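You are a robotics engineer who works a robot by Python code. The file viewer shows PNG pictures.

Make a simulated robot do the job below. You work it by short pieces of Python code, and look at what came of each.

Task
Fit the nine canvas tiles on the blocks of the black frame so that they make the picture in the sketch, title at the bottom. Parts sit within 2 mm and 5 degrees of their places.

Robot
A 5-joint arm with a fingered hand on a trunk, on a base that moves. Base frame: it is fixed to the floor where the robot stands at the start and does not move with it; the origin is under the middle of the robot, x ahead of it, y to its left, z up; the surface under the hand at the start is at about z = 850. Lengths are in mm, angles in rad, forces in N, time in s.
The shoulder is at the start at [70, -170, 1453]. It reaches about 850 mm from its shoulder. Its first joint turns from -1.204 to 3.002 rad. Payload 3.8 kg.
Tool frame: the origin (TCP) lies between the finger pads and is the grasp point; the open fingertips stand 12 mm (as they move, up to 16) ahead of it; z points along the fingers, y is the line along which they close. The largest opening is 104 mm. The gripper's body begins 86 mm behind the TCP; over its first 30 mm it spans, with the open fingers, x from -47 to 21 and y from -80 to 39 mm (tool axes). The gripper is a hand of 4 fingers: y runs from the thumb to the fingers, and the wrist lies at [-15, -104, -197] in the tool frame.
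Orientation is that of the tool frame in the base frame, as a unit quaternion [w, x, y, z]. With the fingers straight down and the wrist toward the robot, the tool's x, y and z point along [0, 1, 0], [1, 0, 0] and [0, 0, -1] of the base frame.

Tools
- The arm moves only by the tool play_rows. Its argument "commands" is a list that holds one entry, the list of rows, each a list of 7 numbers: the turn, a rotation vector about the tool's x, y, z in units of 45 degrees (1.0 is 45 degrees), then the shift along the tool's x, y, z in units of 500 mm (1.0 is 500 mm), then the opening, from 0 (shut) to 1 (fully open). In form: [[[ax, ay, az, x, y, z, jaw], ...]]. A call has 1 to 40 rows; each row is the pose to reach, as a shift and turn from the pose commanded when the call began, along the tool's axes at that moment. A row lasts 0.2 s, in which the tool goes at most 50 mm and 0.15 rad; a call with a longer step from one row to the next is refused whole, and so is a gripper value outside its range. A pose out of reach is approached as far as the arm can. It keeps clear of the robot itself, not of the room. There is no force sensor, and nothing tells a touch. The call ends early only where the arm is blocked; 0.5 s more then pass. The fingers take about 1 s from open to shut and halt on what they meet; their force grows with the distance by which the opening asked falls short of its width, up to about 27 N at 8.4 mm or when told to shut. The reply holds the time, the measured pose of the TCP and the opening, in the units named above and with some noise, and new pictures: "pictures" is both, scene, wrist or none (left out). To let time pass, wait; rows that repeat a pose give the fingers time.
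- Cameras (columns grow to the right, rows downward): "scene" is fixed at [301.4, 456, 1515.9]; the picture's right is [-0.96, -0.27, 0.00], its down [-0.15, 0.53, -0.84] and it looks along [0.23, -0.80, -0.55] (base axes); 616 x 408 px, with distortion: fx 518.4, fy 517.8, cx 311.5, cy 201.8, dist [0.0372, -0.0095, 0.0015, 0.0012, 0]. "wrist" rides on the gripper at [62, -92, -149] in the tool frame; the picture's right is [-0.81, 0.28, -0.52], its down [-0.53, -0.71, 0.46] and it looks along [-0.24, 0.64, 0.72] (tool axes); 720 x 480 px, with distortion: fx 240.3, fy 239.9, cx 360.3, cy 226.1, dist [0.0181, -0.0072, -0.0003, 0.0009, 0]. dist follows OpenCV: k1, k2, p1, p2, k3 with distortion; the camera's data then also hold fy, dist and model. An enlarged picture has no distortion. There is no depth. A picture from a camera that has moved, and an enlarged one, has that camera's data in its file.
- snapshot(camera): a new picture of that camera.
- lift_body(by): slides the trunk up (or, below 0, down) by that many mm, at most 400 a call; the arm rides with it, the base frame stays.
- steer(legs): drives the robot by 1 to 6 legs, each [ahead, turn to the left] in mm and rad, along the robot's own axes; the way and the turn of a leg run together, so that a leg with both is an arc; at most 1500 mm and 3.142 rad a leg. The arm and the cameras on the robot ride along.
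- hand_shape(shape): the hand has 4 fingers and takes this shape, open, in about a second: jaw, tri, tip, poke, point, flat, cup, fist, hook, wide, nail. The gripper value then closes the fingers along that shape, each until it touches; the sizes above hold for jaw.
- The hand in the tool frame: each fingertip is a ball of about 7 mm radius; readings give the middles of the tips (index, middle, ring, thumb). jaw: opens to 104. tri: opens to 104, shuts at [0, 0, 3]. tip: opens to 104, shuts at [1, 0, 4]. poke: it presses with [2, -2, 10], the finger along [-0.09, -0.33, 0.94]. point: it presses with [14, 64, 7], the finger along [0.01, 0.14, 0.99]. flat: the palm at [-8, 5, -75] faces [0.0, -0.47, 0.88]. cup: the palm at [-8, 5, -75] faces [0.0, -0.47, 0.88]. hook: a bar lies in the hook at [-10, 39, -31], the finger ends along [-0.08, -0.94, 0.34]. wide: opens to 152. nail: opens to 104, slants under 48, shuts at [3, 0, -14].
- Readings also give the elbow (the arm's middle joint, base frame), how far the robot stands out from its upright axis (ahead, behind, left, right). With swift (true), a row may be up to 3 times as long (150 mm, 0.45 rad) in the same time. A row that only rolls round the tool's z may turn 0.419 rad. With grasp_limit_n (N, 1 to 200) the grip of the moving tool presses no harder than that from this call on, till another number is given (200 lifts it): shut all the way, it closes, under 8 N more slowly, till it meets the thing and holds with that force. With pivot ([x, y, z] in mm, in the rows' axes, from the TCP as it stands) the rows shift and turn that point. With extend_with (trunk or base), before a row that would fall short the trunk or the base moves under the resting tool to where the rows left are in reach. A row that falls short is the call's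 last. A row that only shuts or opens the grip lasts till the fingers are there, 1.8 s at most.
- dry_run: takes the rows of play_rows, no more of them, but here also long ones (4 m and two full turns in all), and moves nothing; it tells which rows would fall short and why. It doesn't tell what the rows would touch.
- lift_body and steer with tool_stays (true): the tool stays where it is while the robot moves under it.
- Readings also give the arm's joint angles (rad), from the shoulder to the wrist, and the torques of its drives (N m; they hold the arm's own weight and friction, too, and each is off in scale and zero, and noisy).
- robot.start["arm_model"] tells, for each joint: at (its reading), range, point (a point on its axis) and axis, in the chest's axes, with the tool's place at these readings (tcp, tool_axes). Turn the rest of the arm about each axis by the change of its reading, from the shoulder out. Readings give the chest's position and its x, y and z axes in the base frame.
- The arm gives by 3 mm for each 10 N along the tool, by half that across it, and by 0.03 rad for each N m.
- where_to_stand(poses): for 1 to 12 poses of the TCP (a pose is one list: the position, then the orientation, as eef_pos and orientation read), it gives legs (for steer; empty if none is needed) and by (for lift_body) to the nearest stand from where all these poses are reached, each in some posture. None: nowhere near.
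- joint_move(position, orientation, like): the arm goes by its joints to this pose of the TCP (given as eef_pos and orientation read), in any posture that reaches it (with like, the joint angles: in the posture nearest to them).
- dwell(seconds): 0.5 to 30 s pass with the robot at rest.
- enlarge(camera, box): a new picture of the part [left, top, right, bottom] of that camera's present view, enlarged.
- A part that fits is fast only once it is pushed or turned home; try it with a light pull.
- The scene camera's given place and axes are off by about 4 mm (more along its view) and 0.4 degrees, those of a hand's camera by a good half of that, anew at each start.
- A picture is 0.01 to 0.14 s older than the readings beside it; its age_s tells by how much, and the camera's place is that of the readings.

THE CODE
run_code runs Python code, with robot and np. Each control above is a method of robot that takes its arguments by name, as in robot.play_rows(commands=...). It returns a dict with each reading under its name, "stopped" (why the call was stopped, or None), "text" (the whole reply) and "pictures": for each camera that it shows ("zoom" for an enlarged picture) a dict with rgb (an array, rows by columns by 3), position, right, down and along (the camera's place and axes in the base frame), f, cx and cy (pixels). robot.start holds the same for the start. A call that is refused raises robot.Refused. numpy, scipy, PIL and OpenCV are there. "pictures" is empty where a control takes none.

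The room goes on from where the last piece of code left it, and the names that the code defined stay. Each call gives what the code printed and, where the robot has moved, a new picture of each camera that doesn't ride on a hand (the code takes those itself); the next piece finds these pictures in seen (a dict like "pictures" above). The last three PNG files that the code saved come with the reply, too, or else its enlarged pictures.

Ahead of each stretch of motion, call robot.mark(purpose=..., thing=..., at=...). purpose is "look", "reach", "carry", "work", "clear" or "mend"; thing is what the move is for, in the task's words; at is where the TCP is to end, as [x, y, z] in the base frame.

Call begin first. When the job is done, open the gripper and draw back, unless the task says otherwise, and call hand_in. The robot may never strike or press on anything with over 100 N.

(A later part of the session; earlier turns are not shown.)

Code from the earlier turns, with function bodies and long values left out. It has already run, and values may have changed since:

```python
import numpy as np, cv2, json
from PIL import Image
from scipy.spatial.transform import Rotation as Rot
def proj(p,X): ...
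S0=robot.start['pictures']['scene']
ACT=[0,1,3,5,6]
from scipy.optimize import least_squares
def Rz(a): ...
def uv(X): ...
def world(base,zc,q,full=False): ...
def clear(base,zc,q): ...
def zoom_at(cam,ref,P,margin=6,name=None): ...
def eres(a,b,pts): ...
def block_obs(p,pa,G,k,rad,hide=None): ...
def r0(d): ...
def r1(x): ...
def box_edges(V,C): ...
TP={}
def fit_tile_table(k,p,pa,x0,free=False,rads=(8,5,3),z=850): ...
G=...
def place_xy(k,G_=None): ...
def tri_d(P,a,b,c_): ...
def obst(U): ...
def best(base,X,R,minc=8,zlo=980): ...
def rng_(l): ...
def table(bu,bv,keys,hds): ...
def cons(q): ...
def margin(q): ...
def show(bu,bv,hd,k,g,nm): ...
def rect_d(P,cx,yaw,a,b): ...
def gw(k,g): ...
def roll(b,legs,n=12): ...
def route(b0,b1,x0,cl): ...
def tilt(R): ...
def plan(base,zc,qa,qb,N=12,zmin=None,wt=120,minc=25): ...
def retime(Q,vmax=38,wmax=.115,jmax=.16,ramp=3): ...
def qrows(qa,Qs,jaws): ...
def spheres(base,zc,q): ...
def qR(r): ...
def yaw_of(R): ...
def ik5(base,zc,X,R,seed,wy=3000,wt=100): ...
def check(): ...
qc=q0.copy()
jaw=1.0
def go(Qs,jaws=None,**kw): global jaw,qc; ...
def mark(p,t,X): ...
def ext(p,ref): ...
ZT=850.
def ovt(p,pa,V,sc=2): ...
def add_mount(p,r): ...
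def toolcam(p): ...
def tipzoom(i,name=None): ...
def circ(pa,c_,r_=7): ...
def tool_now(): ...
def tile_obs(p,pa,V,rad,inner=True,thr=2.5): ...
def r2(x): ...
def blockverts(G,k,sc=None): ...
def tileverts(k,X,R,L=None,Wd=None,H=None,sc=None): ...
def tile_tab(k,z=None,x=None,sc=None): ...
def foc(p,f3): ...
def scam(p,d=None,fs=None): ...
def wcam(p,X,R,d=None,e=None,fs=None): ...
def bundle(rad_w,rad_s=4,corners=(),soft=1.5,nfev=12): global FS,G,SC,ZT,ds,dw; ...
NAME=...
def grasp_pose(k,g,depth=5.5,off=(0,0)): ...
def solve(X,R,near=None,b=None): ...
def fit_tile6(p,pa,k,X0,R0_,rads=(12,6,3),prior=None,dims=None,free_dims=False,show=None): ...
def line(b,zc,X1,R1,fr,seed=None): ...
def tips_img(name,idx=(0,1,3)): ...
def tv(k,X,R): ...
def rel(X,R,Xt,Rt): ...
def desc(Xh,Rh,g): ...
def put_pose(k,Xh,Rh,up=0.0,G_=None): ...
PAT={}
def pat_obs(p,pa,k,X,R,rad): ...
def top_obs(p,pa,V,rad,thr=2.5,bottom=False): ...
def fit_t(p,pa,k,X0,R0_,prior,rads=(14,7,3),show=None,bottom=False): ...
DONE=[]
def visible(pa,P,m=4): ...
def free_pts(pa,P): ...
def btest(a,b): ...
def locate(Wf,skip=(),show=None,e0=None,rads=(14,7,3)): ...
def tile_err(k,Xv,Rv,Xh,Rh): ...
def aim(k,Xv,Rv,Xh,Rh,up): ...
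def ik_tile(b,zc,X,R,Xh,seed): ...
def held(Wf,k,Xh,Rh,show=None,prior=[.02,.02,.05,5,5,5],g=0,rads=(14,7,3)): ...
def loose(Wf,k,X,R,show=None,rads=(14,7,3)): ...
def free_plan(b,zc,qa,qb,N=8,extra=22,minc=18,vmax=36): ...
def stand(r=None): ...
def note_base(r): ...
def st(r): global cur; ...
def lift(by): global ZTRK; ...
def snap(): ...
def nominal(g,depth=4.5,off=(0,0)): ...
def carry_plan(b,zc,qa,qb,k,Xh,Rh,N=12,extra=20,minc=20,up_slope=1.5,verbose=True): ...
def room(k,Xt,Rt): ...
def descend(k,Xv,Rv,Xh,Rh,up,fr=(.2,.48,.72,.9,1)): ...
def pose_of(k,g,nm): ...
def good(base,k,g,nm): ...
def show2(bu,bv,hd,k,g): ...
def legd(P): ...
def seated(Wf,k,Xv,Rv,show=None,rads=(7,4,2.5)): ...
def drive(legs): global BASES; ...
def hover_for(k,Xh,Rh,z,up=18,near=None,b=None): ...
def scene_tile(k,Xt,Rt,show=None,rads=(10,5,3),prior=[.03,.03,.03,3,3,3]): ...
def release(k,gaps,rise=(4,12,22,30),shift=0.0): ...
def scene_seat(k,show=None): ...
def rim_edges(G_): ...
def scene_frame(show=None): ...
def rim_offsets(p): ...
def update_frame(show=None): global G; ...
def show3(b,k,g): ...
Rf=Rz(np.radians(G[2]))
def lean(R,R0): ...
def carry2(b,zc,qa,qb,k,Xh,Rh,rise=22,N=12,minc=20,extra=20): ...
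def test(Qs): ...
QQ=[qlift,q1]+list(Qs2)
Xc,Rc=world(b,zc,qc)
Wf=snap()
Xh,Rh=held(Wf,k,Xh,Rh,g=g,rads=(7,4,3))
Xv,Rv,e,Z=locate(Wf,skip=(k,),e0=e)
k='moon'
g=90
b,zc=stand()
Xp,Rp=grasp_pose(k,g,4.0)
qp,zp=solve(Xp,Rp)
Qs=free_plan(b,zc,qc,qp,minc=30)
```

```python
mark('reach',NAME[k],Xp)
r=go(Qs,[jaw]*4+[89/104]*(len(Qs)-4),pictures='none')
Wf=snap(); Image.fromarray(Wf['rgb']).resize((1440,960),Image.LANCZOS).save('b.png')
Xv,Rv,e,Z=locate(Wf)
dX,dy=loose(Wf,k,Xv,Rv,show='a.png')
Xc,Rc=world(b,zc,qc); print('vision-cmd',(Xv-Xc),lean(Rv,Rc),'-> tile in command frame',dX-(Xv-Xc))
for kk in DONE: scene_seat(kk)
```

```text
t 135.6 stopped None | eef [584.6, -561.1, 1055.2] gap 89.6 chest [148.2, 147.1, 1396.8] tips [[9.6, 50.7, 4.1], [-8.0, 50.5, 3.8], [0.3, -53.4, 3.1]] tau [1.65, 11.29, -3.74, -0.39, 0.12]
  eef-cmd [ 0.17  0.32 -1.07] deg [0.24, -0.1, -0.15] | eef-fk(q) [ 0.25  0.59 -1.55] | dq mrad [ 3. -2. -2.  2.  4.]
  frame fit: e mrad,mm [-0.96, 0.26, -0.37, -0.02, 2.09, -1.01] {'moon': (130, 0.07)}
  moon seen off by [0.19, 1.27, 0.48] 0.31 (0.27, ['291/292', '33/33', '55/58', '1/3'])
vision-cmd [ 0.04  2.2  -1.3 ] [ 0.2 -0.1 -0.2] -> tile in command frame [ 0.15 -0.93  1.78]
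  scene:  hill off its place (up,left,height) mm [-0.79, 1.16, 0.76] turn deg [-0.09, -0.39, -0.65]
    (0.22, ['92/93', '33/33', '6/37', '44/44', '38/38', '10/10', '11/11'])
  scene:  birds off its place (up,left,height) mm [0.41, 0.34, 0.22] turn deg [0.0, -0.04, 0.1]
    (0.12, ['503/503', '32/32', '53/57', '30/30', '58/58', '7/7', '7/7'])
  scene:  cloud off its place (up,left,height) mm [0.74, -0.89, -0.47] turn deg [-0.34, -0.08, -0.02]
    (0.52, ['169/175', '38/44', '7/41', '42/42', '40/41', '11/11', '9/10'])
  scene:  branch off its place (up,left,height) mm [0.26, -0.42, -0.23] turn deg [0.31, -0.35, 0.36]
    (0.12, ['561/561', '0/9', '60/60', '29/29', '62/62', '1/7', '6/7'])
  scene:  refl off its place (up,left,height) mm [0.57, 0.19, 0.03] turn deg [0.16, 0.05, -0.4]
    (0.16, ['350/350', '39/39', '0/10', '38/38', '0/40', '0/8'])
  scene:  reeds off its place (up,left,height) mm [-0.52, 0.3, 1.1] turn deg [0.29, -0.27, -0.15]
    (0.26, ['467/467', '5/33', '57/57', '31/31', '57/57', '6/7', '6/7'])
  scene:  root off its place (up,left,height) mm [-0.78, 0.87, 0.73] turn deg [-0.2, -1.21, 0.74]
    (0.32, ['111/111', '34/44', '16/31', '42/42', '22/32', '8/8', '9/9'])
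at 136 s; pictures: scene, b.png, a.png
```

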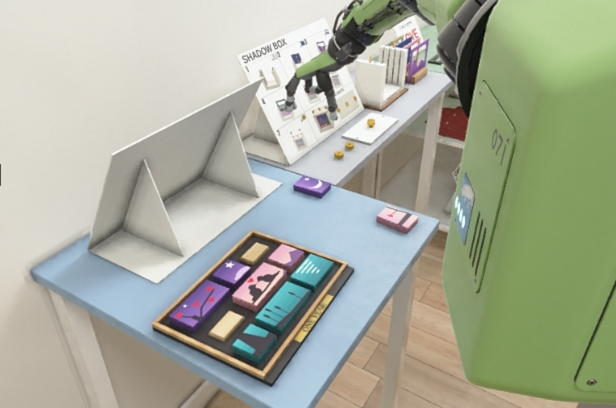

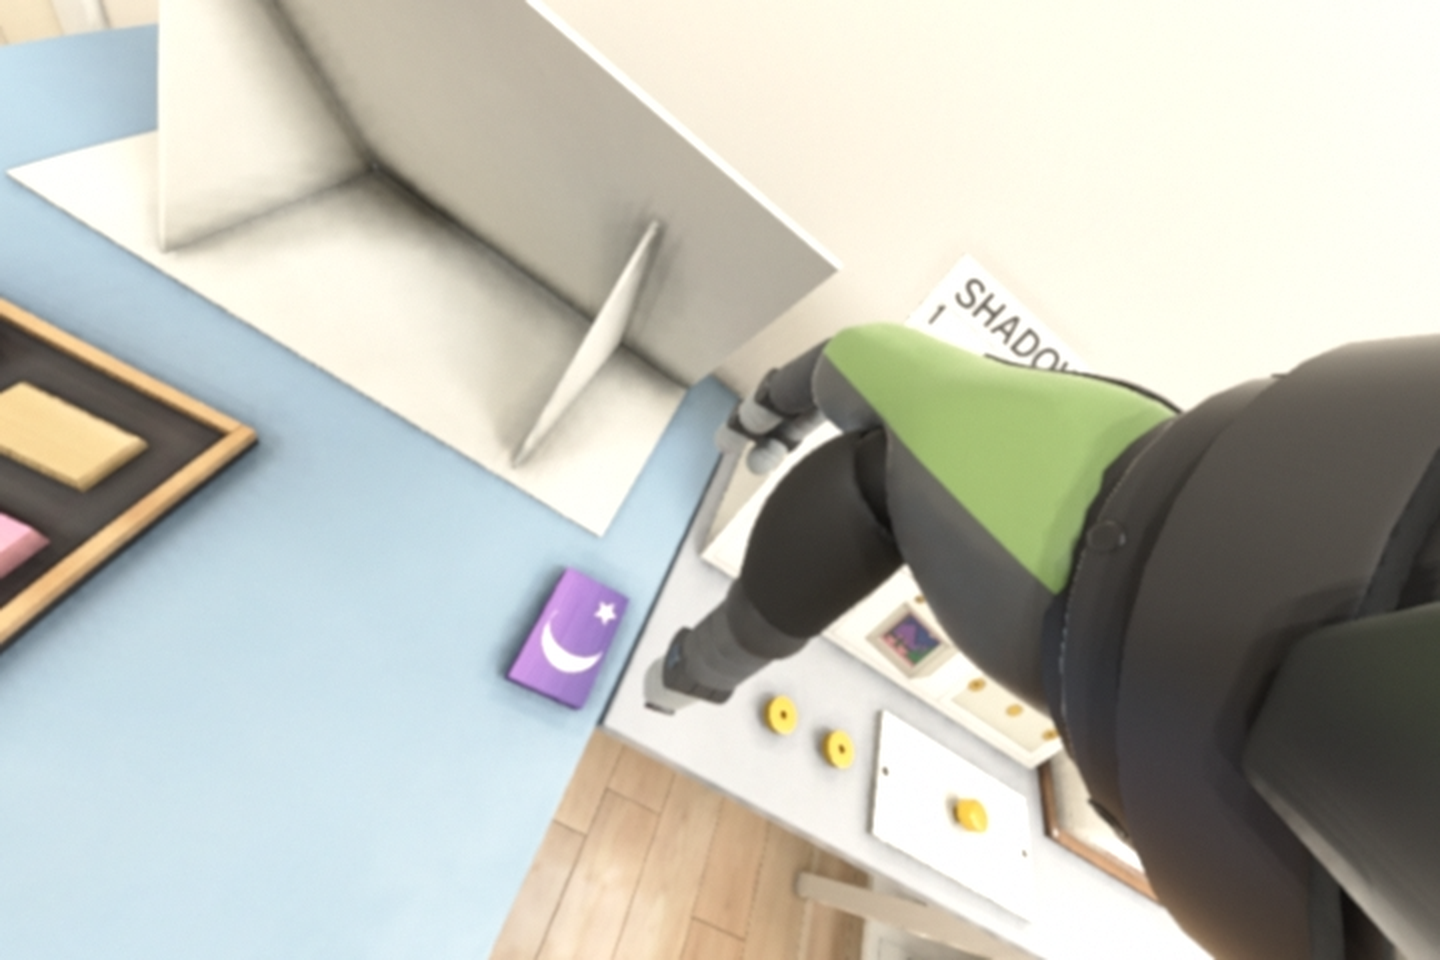

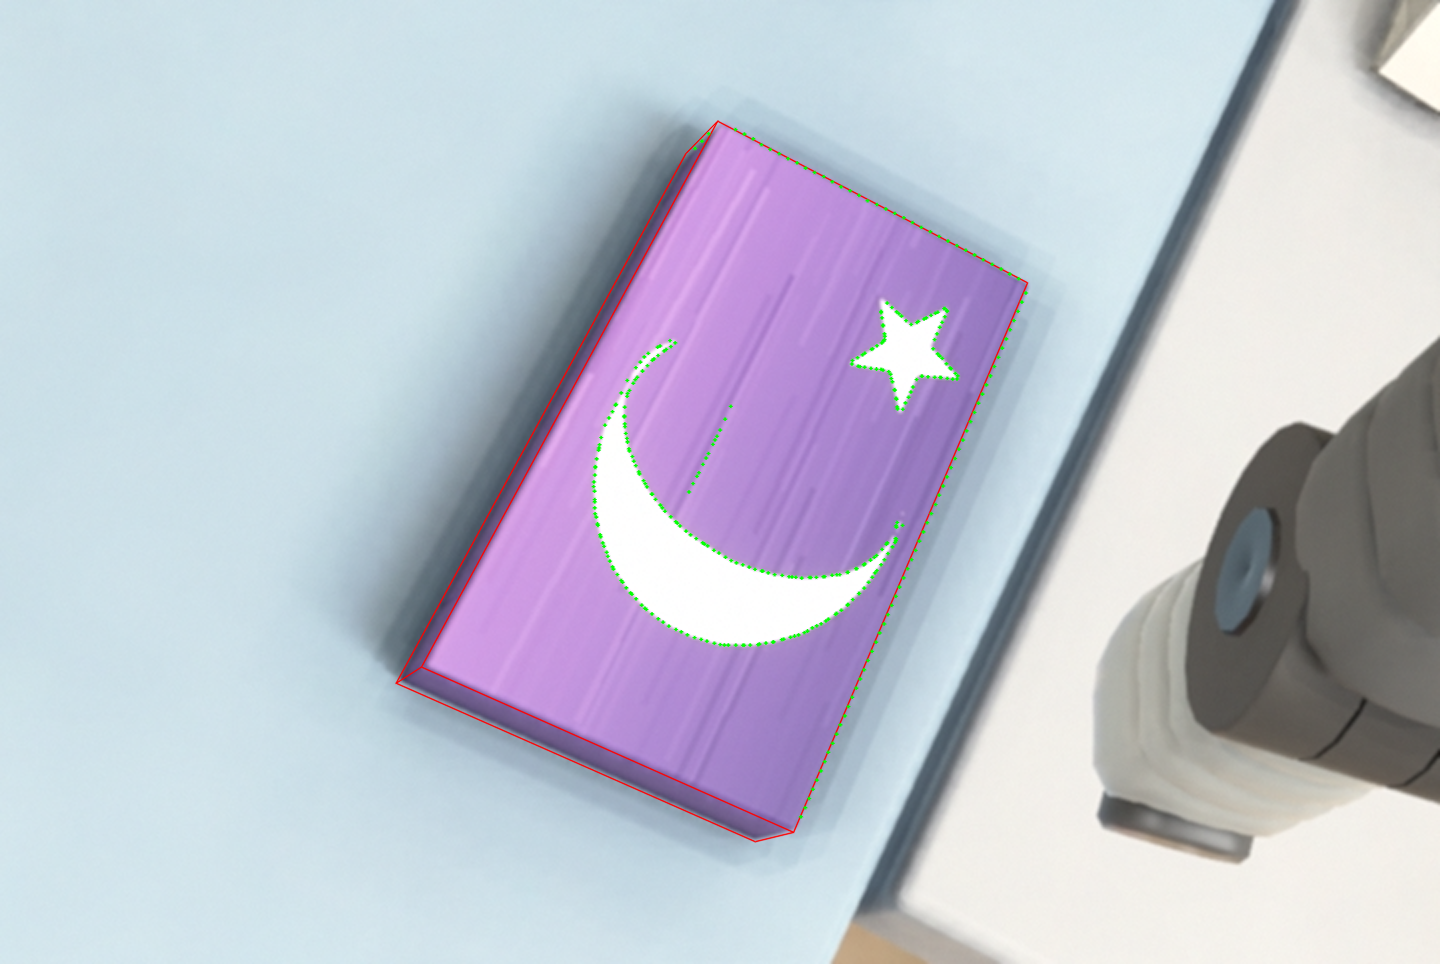

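```python
r=lift(zp-zc+1.2)
Wf=snap(); Xh,Rh=held(Wf,k,*nominal(g,3.5),show='a.png',g=g)
```

```text
t 138.0 stopped None | eef [585.5, -562.4, 868.2] gap 89.6 chest [149.0, 145.7, 1208.8] tips [[9.6, 50.7, 4.1], [-8.0, 50.5, 3.8], [0.3, -53.4, 3.1]] tau [2.49, 11.21, -3.8, -0.41, 0.1]
  eef-cmd [ 1.01 -0.99  0.09] deg [0.08, -0.08, -0.38] | eef-fk(q) [ 1.04 -0.28 -0.44] | dq mrad [ 3. -2. -2.  0.  4.]
  in hand: top middle [-1.05, 0.7, 5.67] turn deg [-0.67, 0.2, -0.82] (0.24, ['183/188', '31/31', '59/59', '22/25', '6/6'])
at 138 s; pictures: scene, a.png
```

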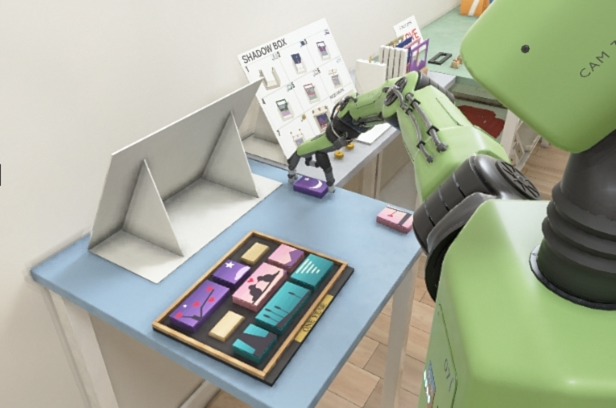

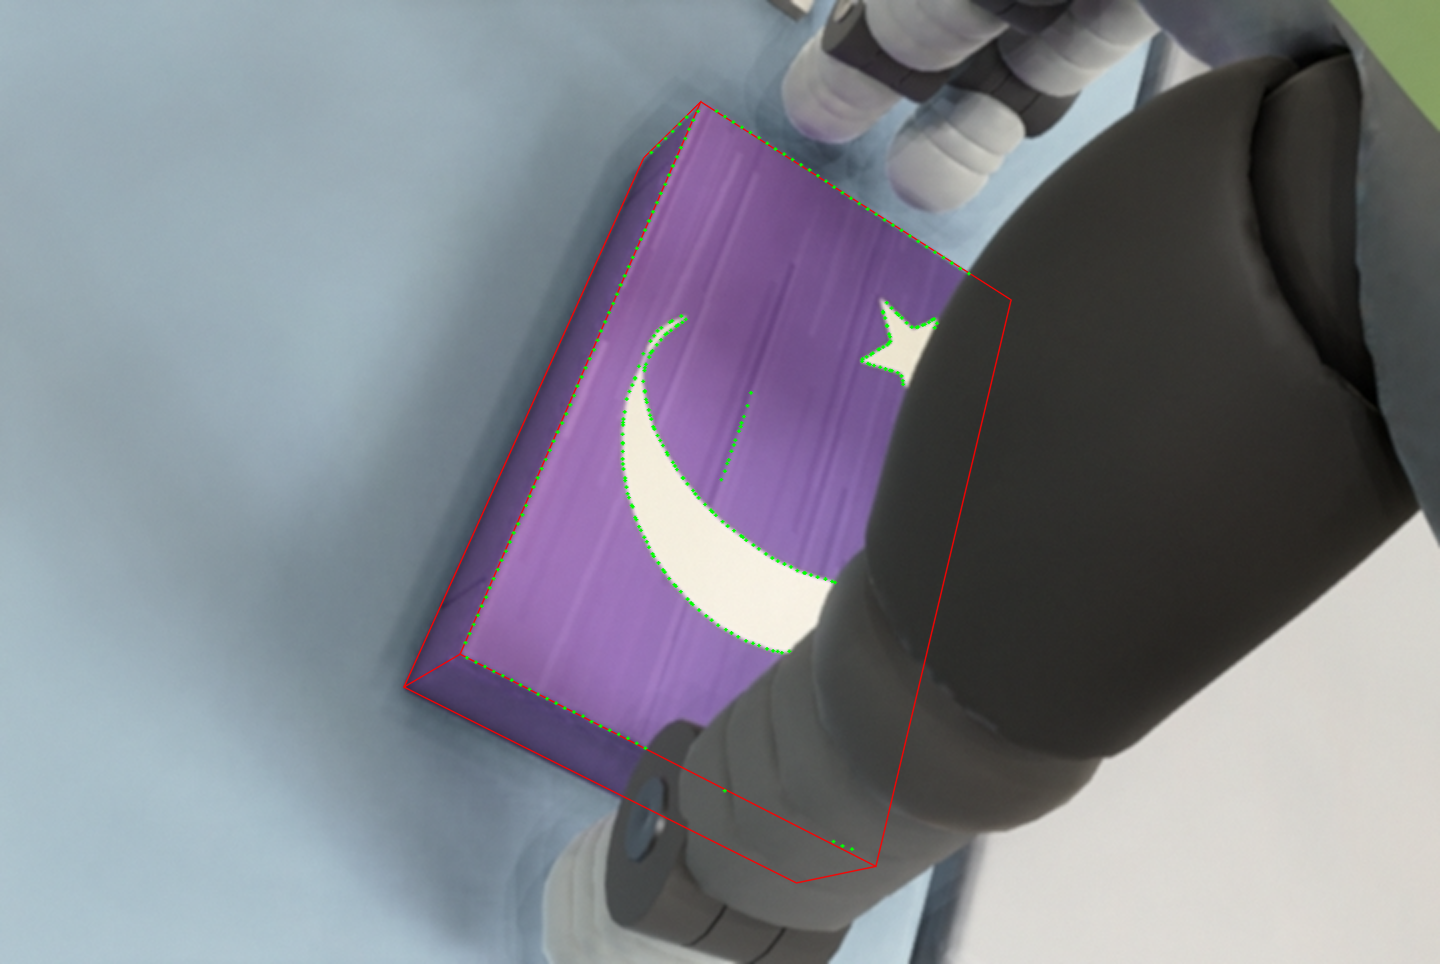

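```python
rr=robot.snapshot(camera='wrist'); Wf=rr['pictures']['wrist']; print(rr['text'][:600]); print({kk:v for kk,v in Wf.items() if kk!='rgb'})
Xh,Rh=held(Wf,k,Xh,Rh,show='a.png',g=g)
Xv,Rv,e,Z=locate(Wf,show='b.png'); print(Xv)
p=zoom_at('scene',scam(S0),np.vstack([tv(k,np.r_[TP[k][:2],ZT],Rz(np.radians(TP[k][2]))),Xp+[60,0,40],Xp+[-60,0,40]]),8,'c.png')
```

```text
taken
{'position': array([ 510. , -483.2, 1017. ]), 'right': array([ 0.08, -0.85,  0.52]), 'down': array([-0.82, -0.35, -0.46]), 'along': array([ 0.57, -0.39, -0.72]), 'f': 240.3, 'cx': 360.3, 'cy': 226.1, 'fy': 239.9, 'dist': array([ 0.02, -0.01, -0.  ,  0.  ,  0.  ]), 'model': 'radial', 'age_s': 0.125}
  in hand: top middle [-1.11, 0.8, 5.87] turn deg [-0.79, 0.14, -0.83] (0.28, ['181/186', '32/32', '60/60', '21/25', '7/7'])
Traceback (most recent call last):
  File "code109", line 3, in <module>
    Xv,Rv,e,Z=locate(Wf,show='b.png'); print(Xv)
              ~~~~~~^^^^^^^^^^^^^^^^^
  File "code39", line 24, in locate
    e=least_squares(res,e,x_scale=[.01]*3+[1]*3).x
      ~~~~~~~~~~~~~^^^^^^^^^^^^^^^^^^^^^^^^^^^^^
  File "code39", line 23, in res
    r=np.concatenate(err(y))/(rad/3); return np.r_[np.sign(r)*np.sqrt(np.log1p(r*r))*.4*max(1,rad/4),y/sg]
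      ~~~~~~~~~~~~~~^^^^^^^^
ValueError: need at least one array to concatenate
at 138 s; pictures: a.png
```

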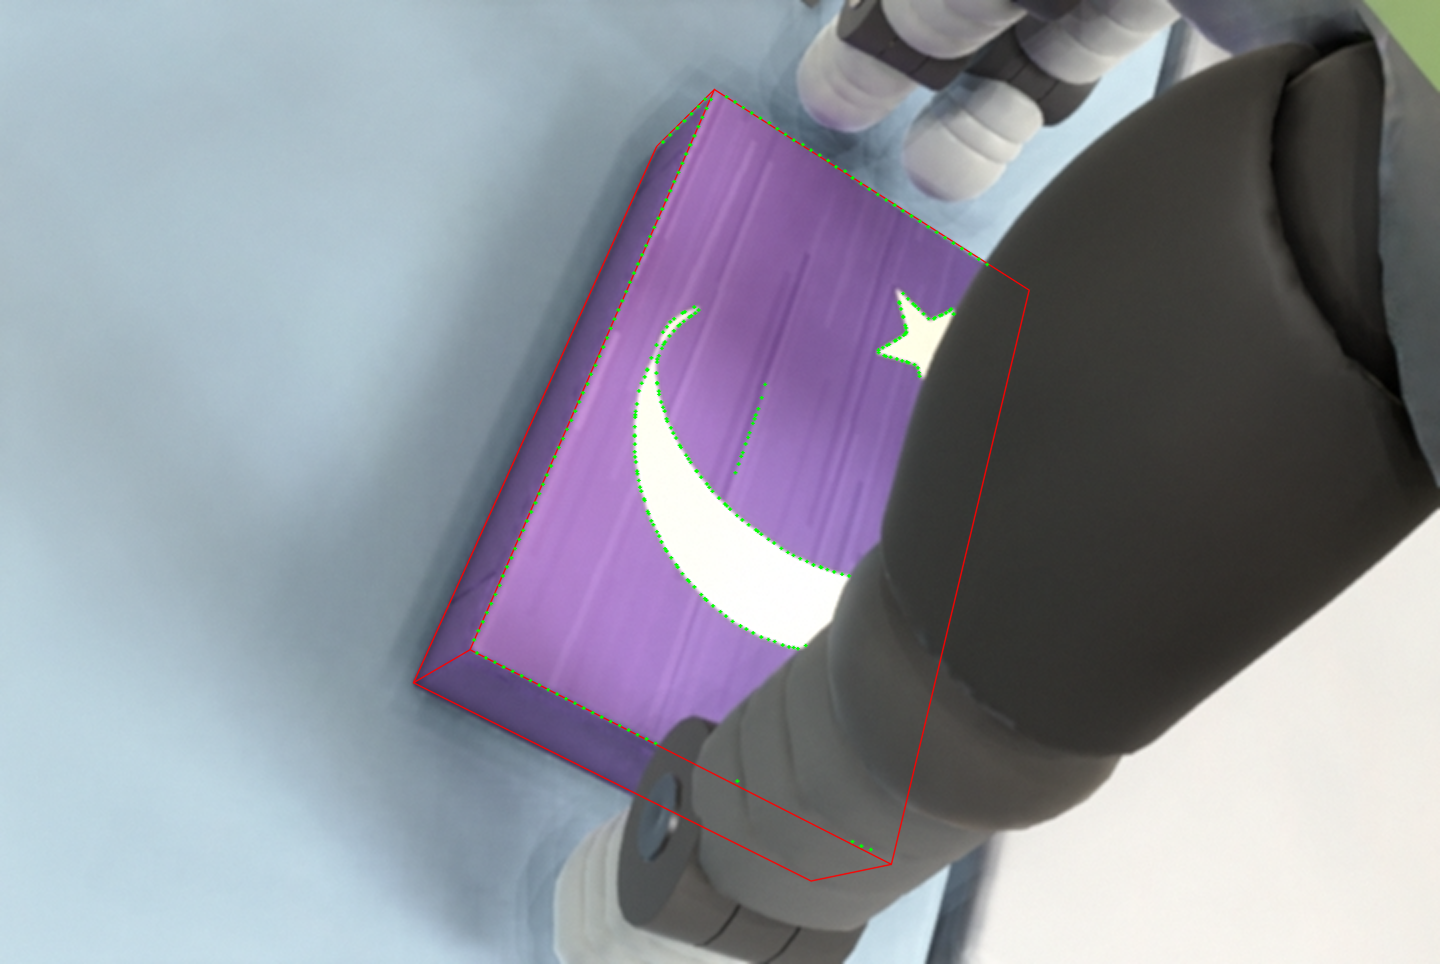

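```python
r=st(robot.dwell(seconds=0.5))
Wf=snap(); Xh,Rh=held(Wf,k,*nominal(g,3.0),show='a.png',g=g)
```

```text
t 138.5 stopped None | eef [584.7, -561.9, 866.8] gap 89.6 chest [147.2, 144.7, 1211.2] tips [[9.6, 50.7, 4.1], [-8.0, 50.5, 3.8], [0.3, -53.4, 3.1]] tau [2.48, 11.37, -3.93, -0.28, 0.15]
  in hand: top middle [-1.36, 1.4, 2.79] turn deg [-0.67, 0.2, -0.73] (0.22, ['173/176', '31/31', '53/53', '21/25', '6/7'])
at 139 s; pictures: scene, a.png
```

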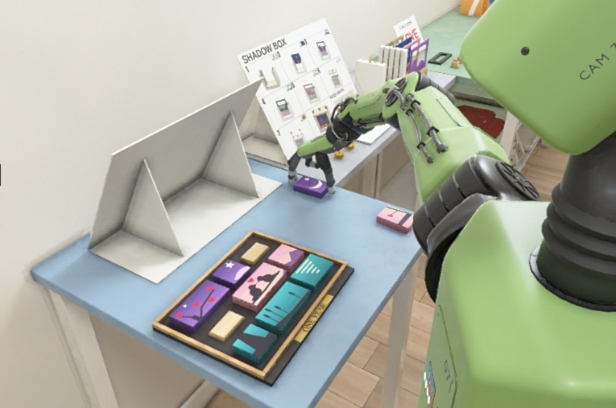

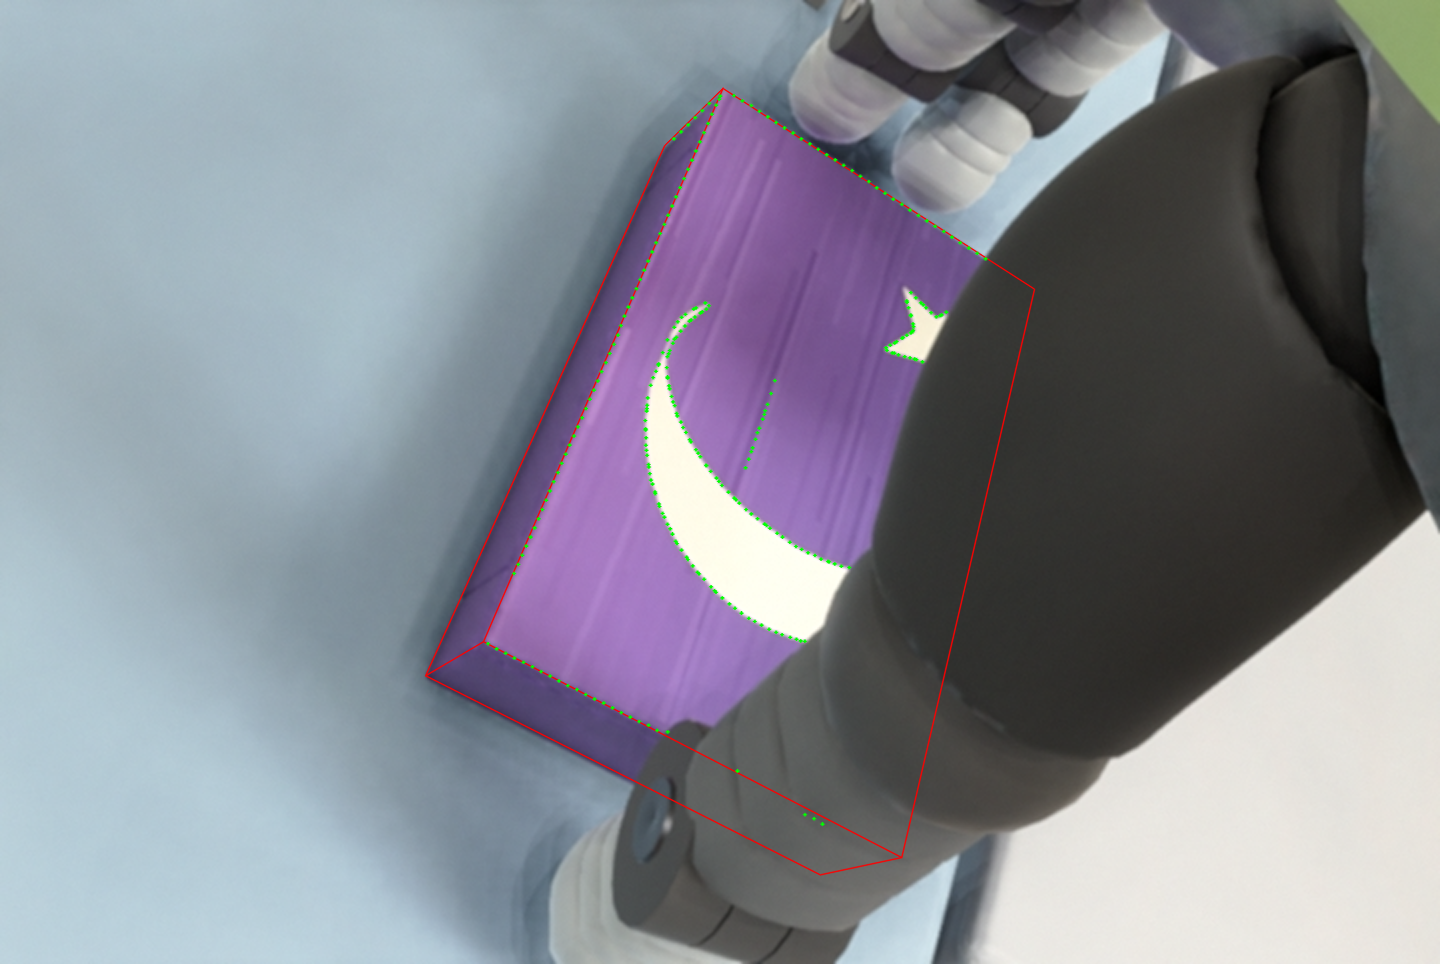

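```python
ZTRK=1210.0
b,zc=stand(); Xc,Rc=world(b,zc,qc)
Qs=line(b,zc,Xc+[0,0,-1.3],Rc,(1,))
r=go(Qs+Qs,[jaw,0],grasp_limit_n=8,pictures='none')
Wf=snap(); Xh,Rh=held(Wf,k,Xh,Rh,show='a.png',g=g)
qh,zh=hover_for(k,Xh,Rh,None,up=20,near=np.array([-1.05,1.88,0,1.16,0,1.02,.92]))
Xq,Rq=put_pose(k,Xh,Rh,7); print('level at release height',solve(Xq,Rq)[1])
Qs=carry_plan(b,zh,qc,qh,k,Xh,Rh); test(list(Qs))
```

```text
t 140.2 stopped None | eef [585.2, -560.2, 864.8] gap 72.7 chest [148.5, 146.8, 1208.2] tips [[9.1, 42.1, 4.0], [-8.6, 42.5, 4.5], [-0.8, -43.9, 2.9]] tau [2.14, 11.75, -3.79, -0.4, 0.14]
  eef-cmd [ 0.71  1.17 -1.97] deg [0.27, -0.02, -0.38] | eef-fk(q) [ 0.63  1.71 -3.6 ] | dq mrad [ 1.  0. -6.  7.  8.]
  in hand: top middle [-1.31, 1.45, 1.53] turn deg [-0.83, 0.04, -0.56] (0.18, ['177/182', '29/30', '60/60', '19/23', '6/6'])
  put: level at chest 1248.3; at chest 1248.3 tilt on seat 0.0, in hover 3.1; margins 0.10 0.12 [-1.03, 1.88, 1.12, 1.09, 0.95]
level at release height 1253.757682461196
  [ 714. -382.  908.] tilt 0 yaw -11 low 890 clr 60 room 155.2
  [ 720. -369.  913.] tilt 1 yaw -7 low 895 clr 66 room 159.0
  [ 725. -350.  918.] tilt 1 yaw 0 low 899 clr 61 room 154.9
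  [ 728. -329.  920.] tilt 2 yaw 6 low 902 clr 48 room 133.0
  [ 730. -309.  922.] tilt 2 yaw 13 low 903 clr 43 room 111.3
  [ 731. -289.  923.] tilt 3 yaw 19 low 904 clr 51 room 90.4
  [ 730. -269.  924.] tilt 3 yaw 26 low 905 clr 58 room 70.9
  [ 730. -248.  925.] tilt 2 yaw 32 low 906 clr 74 room 54.3
  [ 728. -228.  926.] tilt 2 yaw 39 low 907 clr 80 room 43.2
  [ 726. -208.  927.] tilt 2 yaw 45 low 908 clr 81 room 41.2
  [ 722. -188.  927.] tilt 1 yaw 51 low 908 clr 78 room 41.4
  [ 717. -169.  926.] tilt 1 yaw 58 low 907 clr 72 room 40.3
  [ 710. -149.  923.] tilt 1 yaw 64 low 903 clr 69 room 36.5
  [ 698. -130.  914.] tilt 2 yaw 71 low 895 clr 68 room 27.3
  [ 684. -118.  904.] tilt 2 yaw 75 low 884 clr 61 room 16.2
  [ 677. -113.  897.] tilt 3 yaw 77 low 877 clr 55 room 9.5
every row is in reach fingertips at the last pose, as now bent (base frame): [[625.0, -243.0, 856.0], [642.0, -247.0, 856.0], [649.0, -301.0, 918.0], [614.0, -330.0, 854.0]]
at 140 s; pictures: scene, a.png
```

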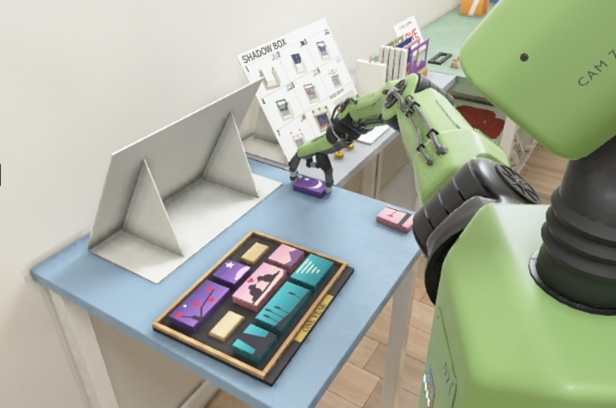

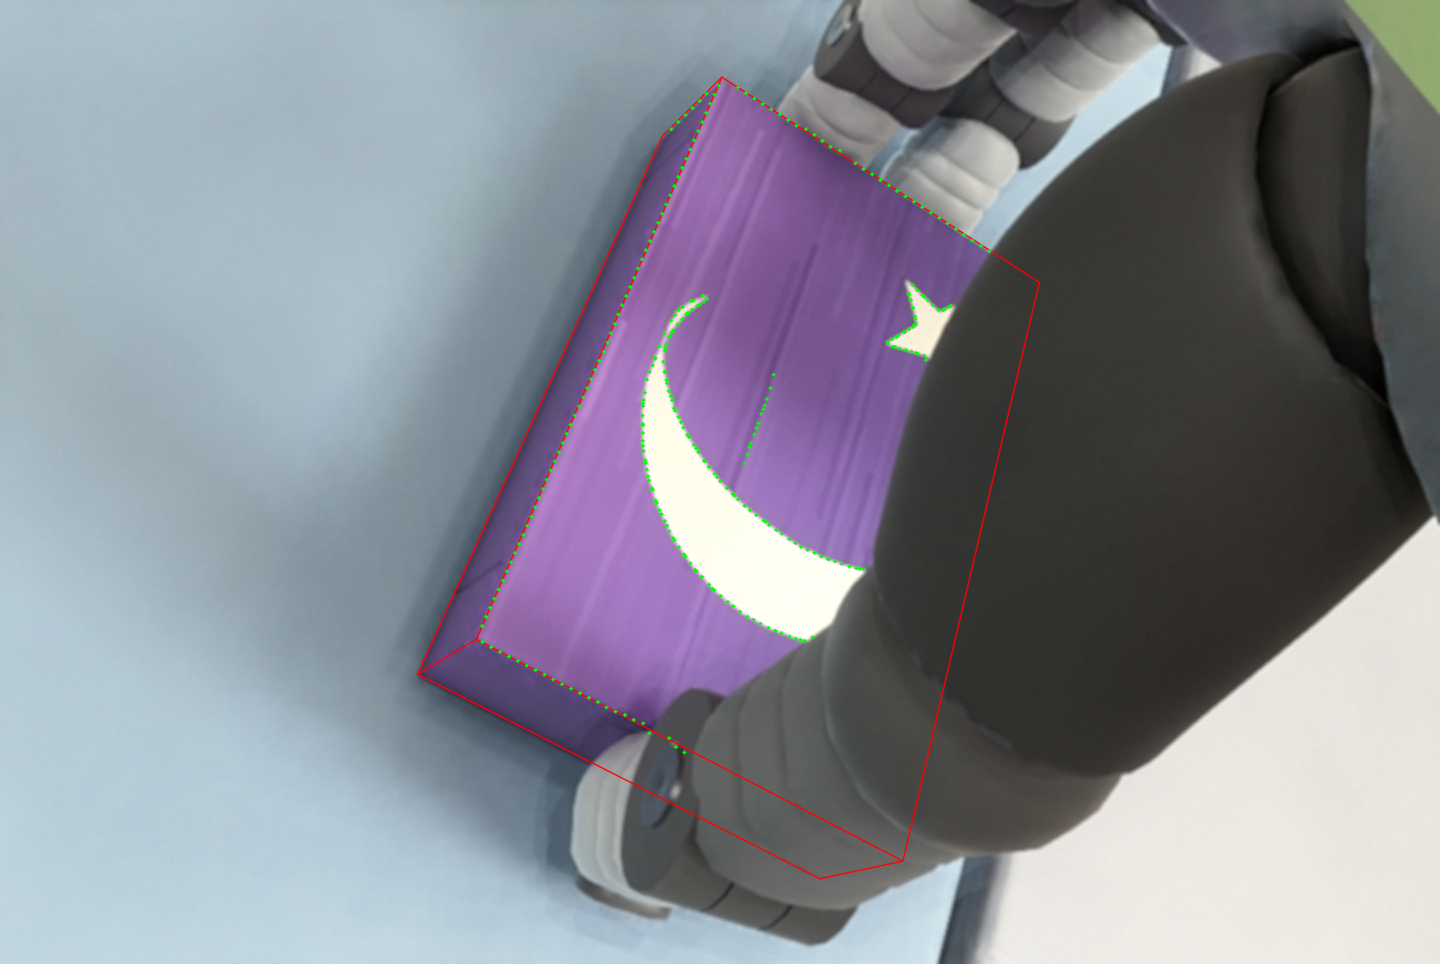

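```python
ZTRK=1209.4
qh,zh=hover_for(k,Xh,Rh,1254,up=20,near=np.array([-1.05,1.88,0,1.16,0,1.02,.92]))
Qs=carry_plan(b,zh,qc,qh,k,Xh,Rh,verbose=False); print(min(clear(b,zh,q) for q in Qs), min(room(k,X+R@Xh,R@Rh) for X,R in [world(b,zh,q) for q in Qs]))
mark('carry',NAME[k],put_pose(k,Xh,Rh)[0])
r=lift(zh-ZTRK)
r=go(Qs,pictures='none')
Wf=snap(); Xh,Rh=held(Wf,k,Xh,Rh,g=g,rads=(7,4,3),show='a.png')
Image.fromarray(Wf['rgb']).resize((1440,960),Image.LANCZOS).save('b.png')
```

```text
put: level at chest 1248.3; at chest 1254.0 tilt on seat 1.1, in hover 2.2; margins 0.09 0.11 [-1.04, 1.88, 1.14, 1.06, 0.94]
45.59767718539274 10.267198100227233
t 141.3 stopped None | eef [584.6, -561.7, 909.6] gap 70.3 chest [149.2, 145.3, 1252.9] tips [[8.1, 40.8, 4.7], [-8.6, 42.5, 4.5], [-0.4, -44.7, 3.5]] tau [2.35, 12.35, -4.33, -0.2, 0.2]
  eef-cmd [ 0.06 -0.32 -1.17] deg [0.27, -0.02, -0.38] | eef-fk(q) [ 0.92 -0.5  -0.52] | dq mrad [ 1. -3. -0.  1.  6.]
t 145.0 stopped None | eef [624.9, -286.7, 898.2] gap 70.3 chest [149.0, 145.5, 1252.9] tips [[8.1, 40.8, 4.7], [-8.6, 42.5, 4.5], [-0.4, -44.7, 3.5]] tau [7.46, 8.49, -2.37, 0.43, 0.19]
  eef-cmd [ 1.48 -0.9   0.81] deg [0.23, -0.38, -0.44] | eef-fk(q) [ 0.32 -0.83 -0.05] | dq mrad [ 8. -6.  2. -3.  1.]
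  in hand: top middle [-1.33, 0.14, 1.05] turn deg [-0.62, 0.87, -0.45] (0.22, ['182/185', '29/31', '58/59', '19/21', '6/6'])
at 145 s; pictures: scene, a.png, b.png
```

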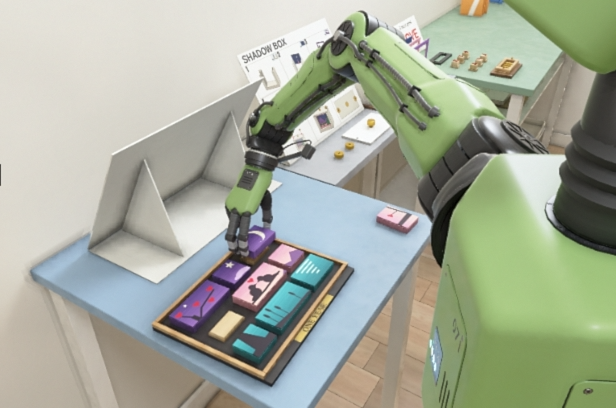

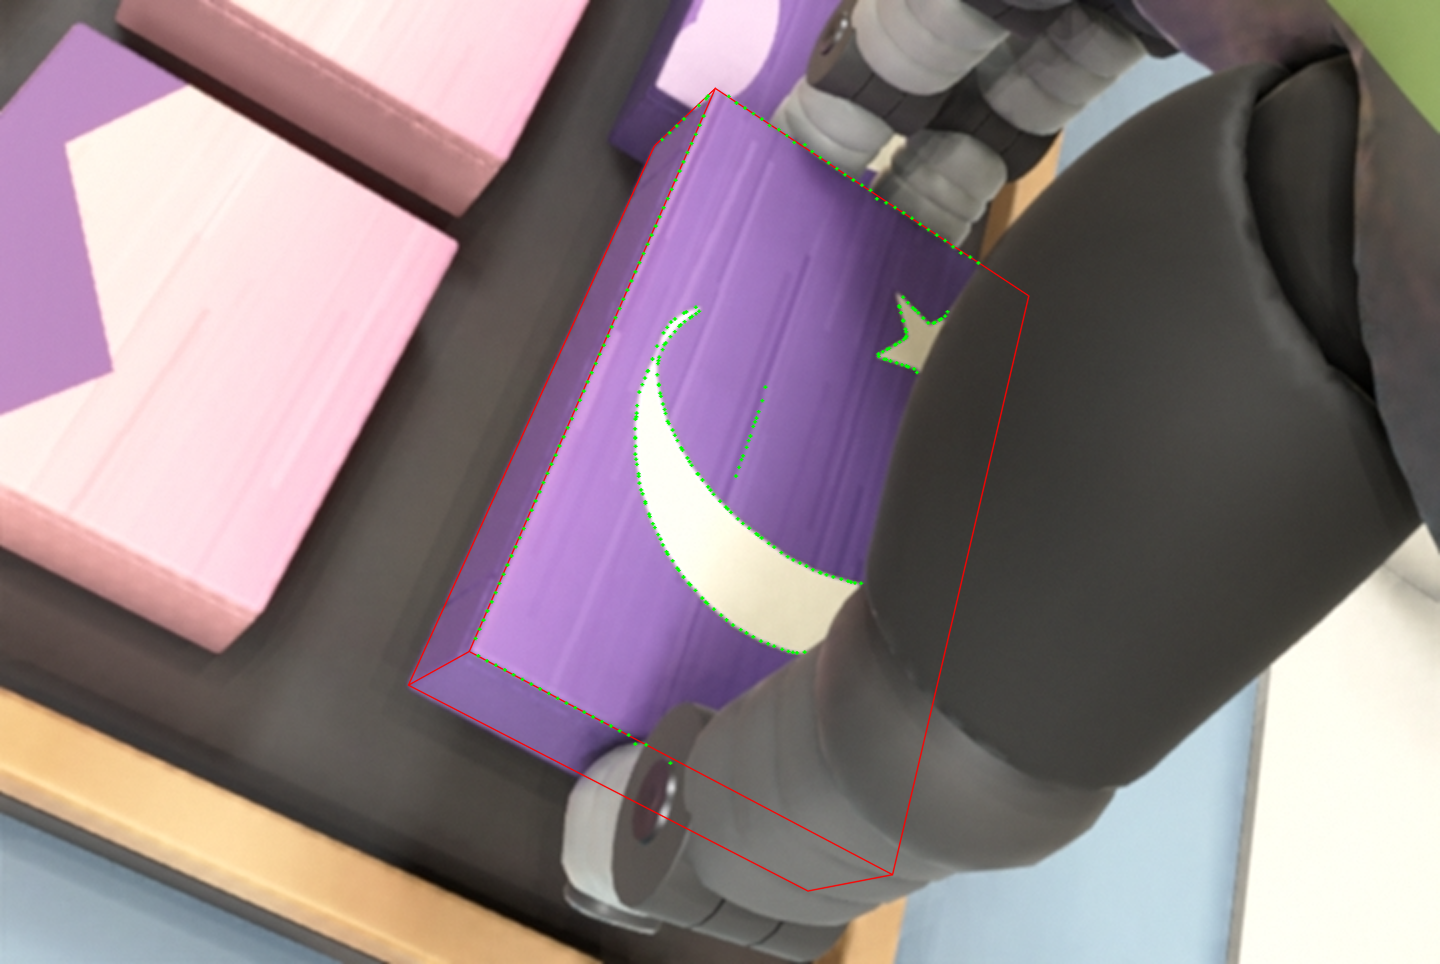

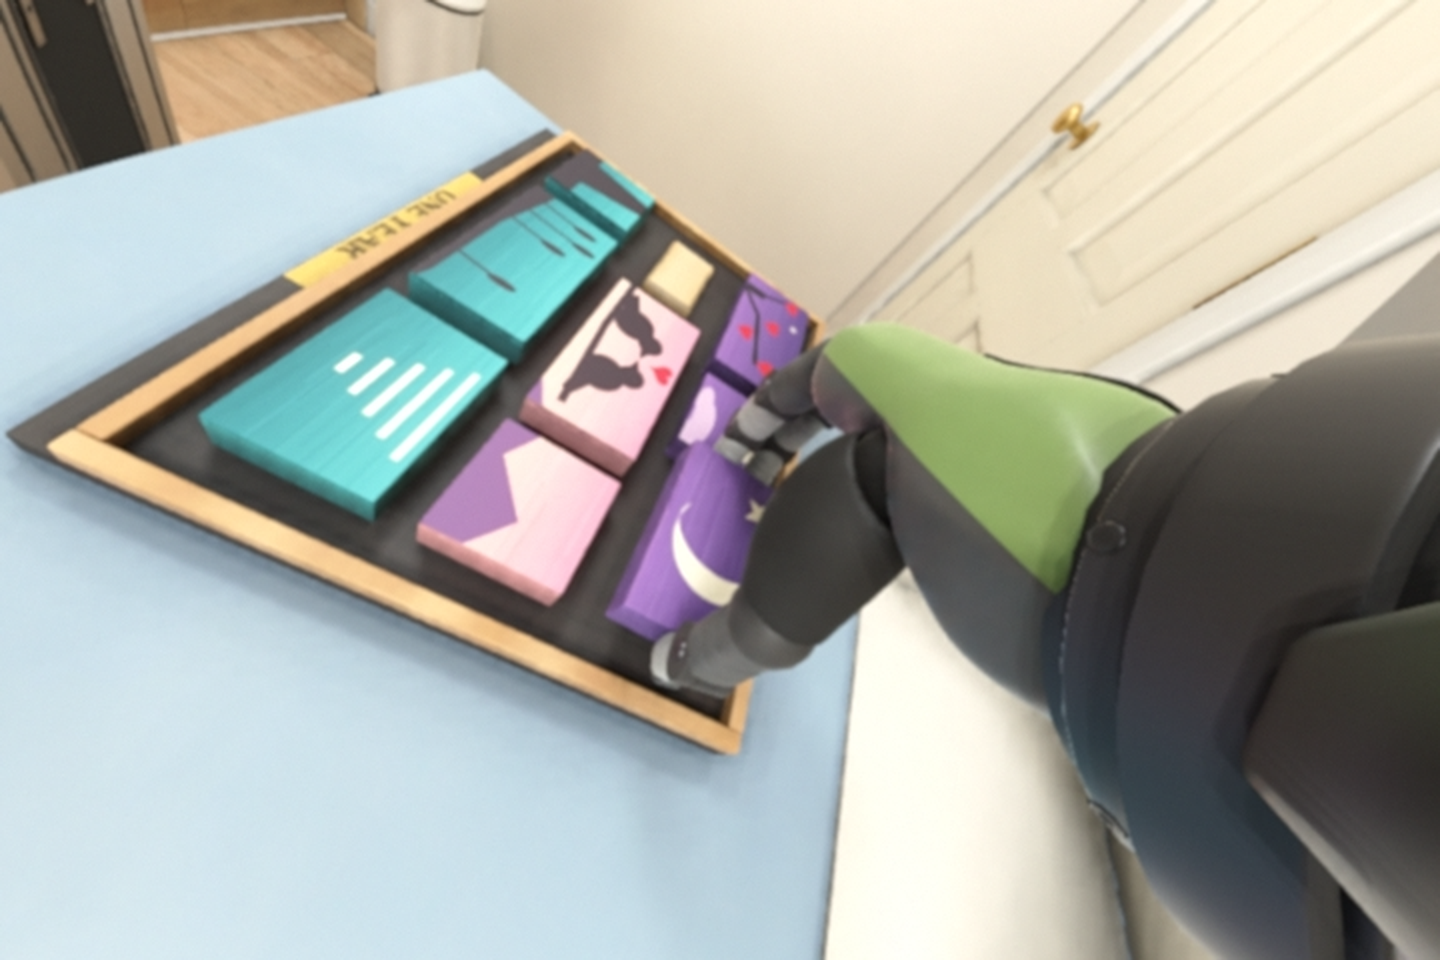

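```python
def locate2(Wf,ks,e0=None,blocks=(),rads=(14,7,3)):
    X,R=tool_now(); pa=wcam(Wf,X,R); Rfr=Rz(np.radians(G[2]))
    Zt={kk:zoom_at('wrist',pa,tv(kk,place_xy(kk),Rfr),10) for kk in ks}
    Zb={kk:zoom_at('wrist',pa,blockverts(G,kk),10) for kk in blocks}
    e=np.zeros(6) if e0 is None else e0; sg=np.array([.004,.004,.015,3,3,2])
    for rad in rads:
        O=[]
        for kk,p in Zt.items():
            c_=wcam(p,X,R,None,e); rr=rad*max(1,p['f']/1300)
            O.append((kk,p,top_obs(p,c_,tv(kk,place_xy(kk),Rfr),rr),pat_obs(p,c_,kk,place_xy(kk),Rfr,rr)))
        OB=[(kk,p,block_obs(p,wcam(p,X,R,None,e),G,kk,rad*max(1,p['f']/1300))) for kk,p in Zb.items()]
        def err(y):
            out=[]
            for kk,p,ob,(ii,pp_,nn) in O:
                c_=wcam(p,X,R,None,y); px=proj(c_,tv(kk,place_xy(kk),Rfr))
                a=[eres(px[i],px[j],pts) for i,j,pts in ob]
                if len(ii): a.append((((proj(c_,PAT[kk]['P'][ii]@Rfr.T+place_xy(kk))-pp_)*nn).sum(1))[::3])
                out.append(np.concatenate(a)*1000/p['f'] if a else np.zeros(0))
            for kk,p,ob in OB:
                px=proj(wcam(p,X,R,None,y),blockverts(G,kk)); out.append(np.concatenate([eres(px[i],px[j],pts) for i,j,pts in ob])*1000/p['f'] if ob else np.zeros(0))
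            return out
        def res(y):
            r_=np.concatenate(err(y))/max(rad/3,2); return np.r_[np.sign(r_)*np.sqrt(np.log1p(r_*r_))*.4*max(1,rad/4),y/sg]
        e=least_squares(res,e,x_scale=[.01]*3+[1]*3).x
    print('  tiles fit: e mrad,mm',np.round(e*[1e3,1e3,1e3,1,1,1],2).tolist(),{kk:(len(r_),round(float(np.median(abs(r_))),2)) for kk,r_ in zip(list(ks)+list(blocks),err(e)) if len(r_)})
    return X+e[3:],Rot.from_rotvec(e[:3]).as_matrix()@R,e
ZTRK=1253.0; b,zc=stand()
Xv,Rv,e=locate2(Wf,('hill','birds','refl','reeds'),blocks=('trunk',))
tile_err(k,Xv,Rv,Xh,Rh)
Xs,Rs=scene_tile(k,Xv+Rv@Xh,Rv@Rh,show='c.png')
Xc,Rc=world(b,zc,qc); print('vision-cmd',Rf.T@(Xv-Xc),lean(Rv,Rc))
for kk in ('hill','birds','refl'): seated(Wf,kk,Xv,Rv)
los=place_xy(k)-scam(S0)['position']; print('scene line of sight',Rf.T@los/np.linalg.norm(los)); los=Xv+Rv@Xh-wcam(Wf,Xv,Rv)['position']; print('wrist',Rf.T@los/np.linalg.norm(los))
```

```text
tiles fit: e mrad,mm [-0.11, 1.27, 2.11, -0.26, -0.41, 0.61] {'hill': (199, 1.44), 'birds': (383, 0.88), 'refl': (376, 1.09), 'reeds': (364, 0.72), 'trunk': (85, 0.76)}
  moon off its place (up,left,height) mm [1.2, -1.92, 21.42] turn deg [1.75, 1.97, -0.38]
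  scene:  moon off its place (up,left,height) mm [0.64, -3.07, 23.4] turn deg [1.28, 1.63, -0.43]
    (0.38, ['189/203', '2/23', '51/51', '29/33', '19/26', '3/4', '3/10'])
vision-cmd [ 1.23 -0.64  1.95] [ 0.3 -0.3 -0.3]
  hill off its place (up,left,height) mm [-0.53, -0.19, 0.71] turn deg [0.14, 0.53, -0.72]
    (0.16, ['43/66', '49/52', '54/54', '63/63', '50/50', '5/5', '5/6'])
  birds off its place (up,left,height) mm [0.14, -0.09, 0.49] turn deg [-0.38, -0.02, 0.15]
    (0.27, ['503/503', '35/35', '58/58', '1/7', '54/54', '7/7', '7/7'])
  refl off its place (up,left,height) mm [0.22, -0.25, 0.58] turn deg [-0.23, 0.55, -0.47]
    (0.33, ['316/350', '46/46', '75/75', '60/63', '3/64', '8/9', '5/7'])
scene line of sight [ 0.46 -0.62 -0.63]
wrist [ 0.3   0.48 -0.82]
at 145 s; pictures: c.png
```

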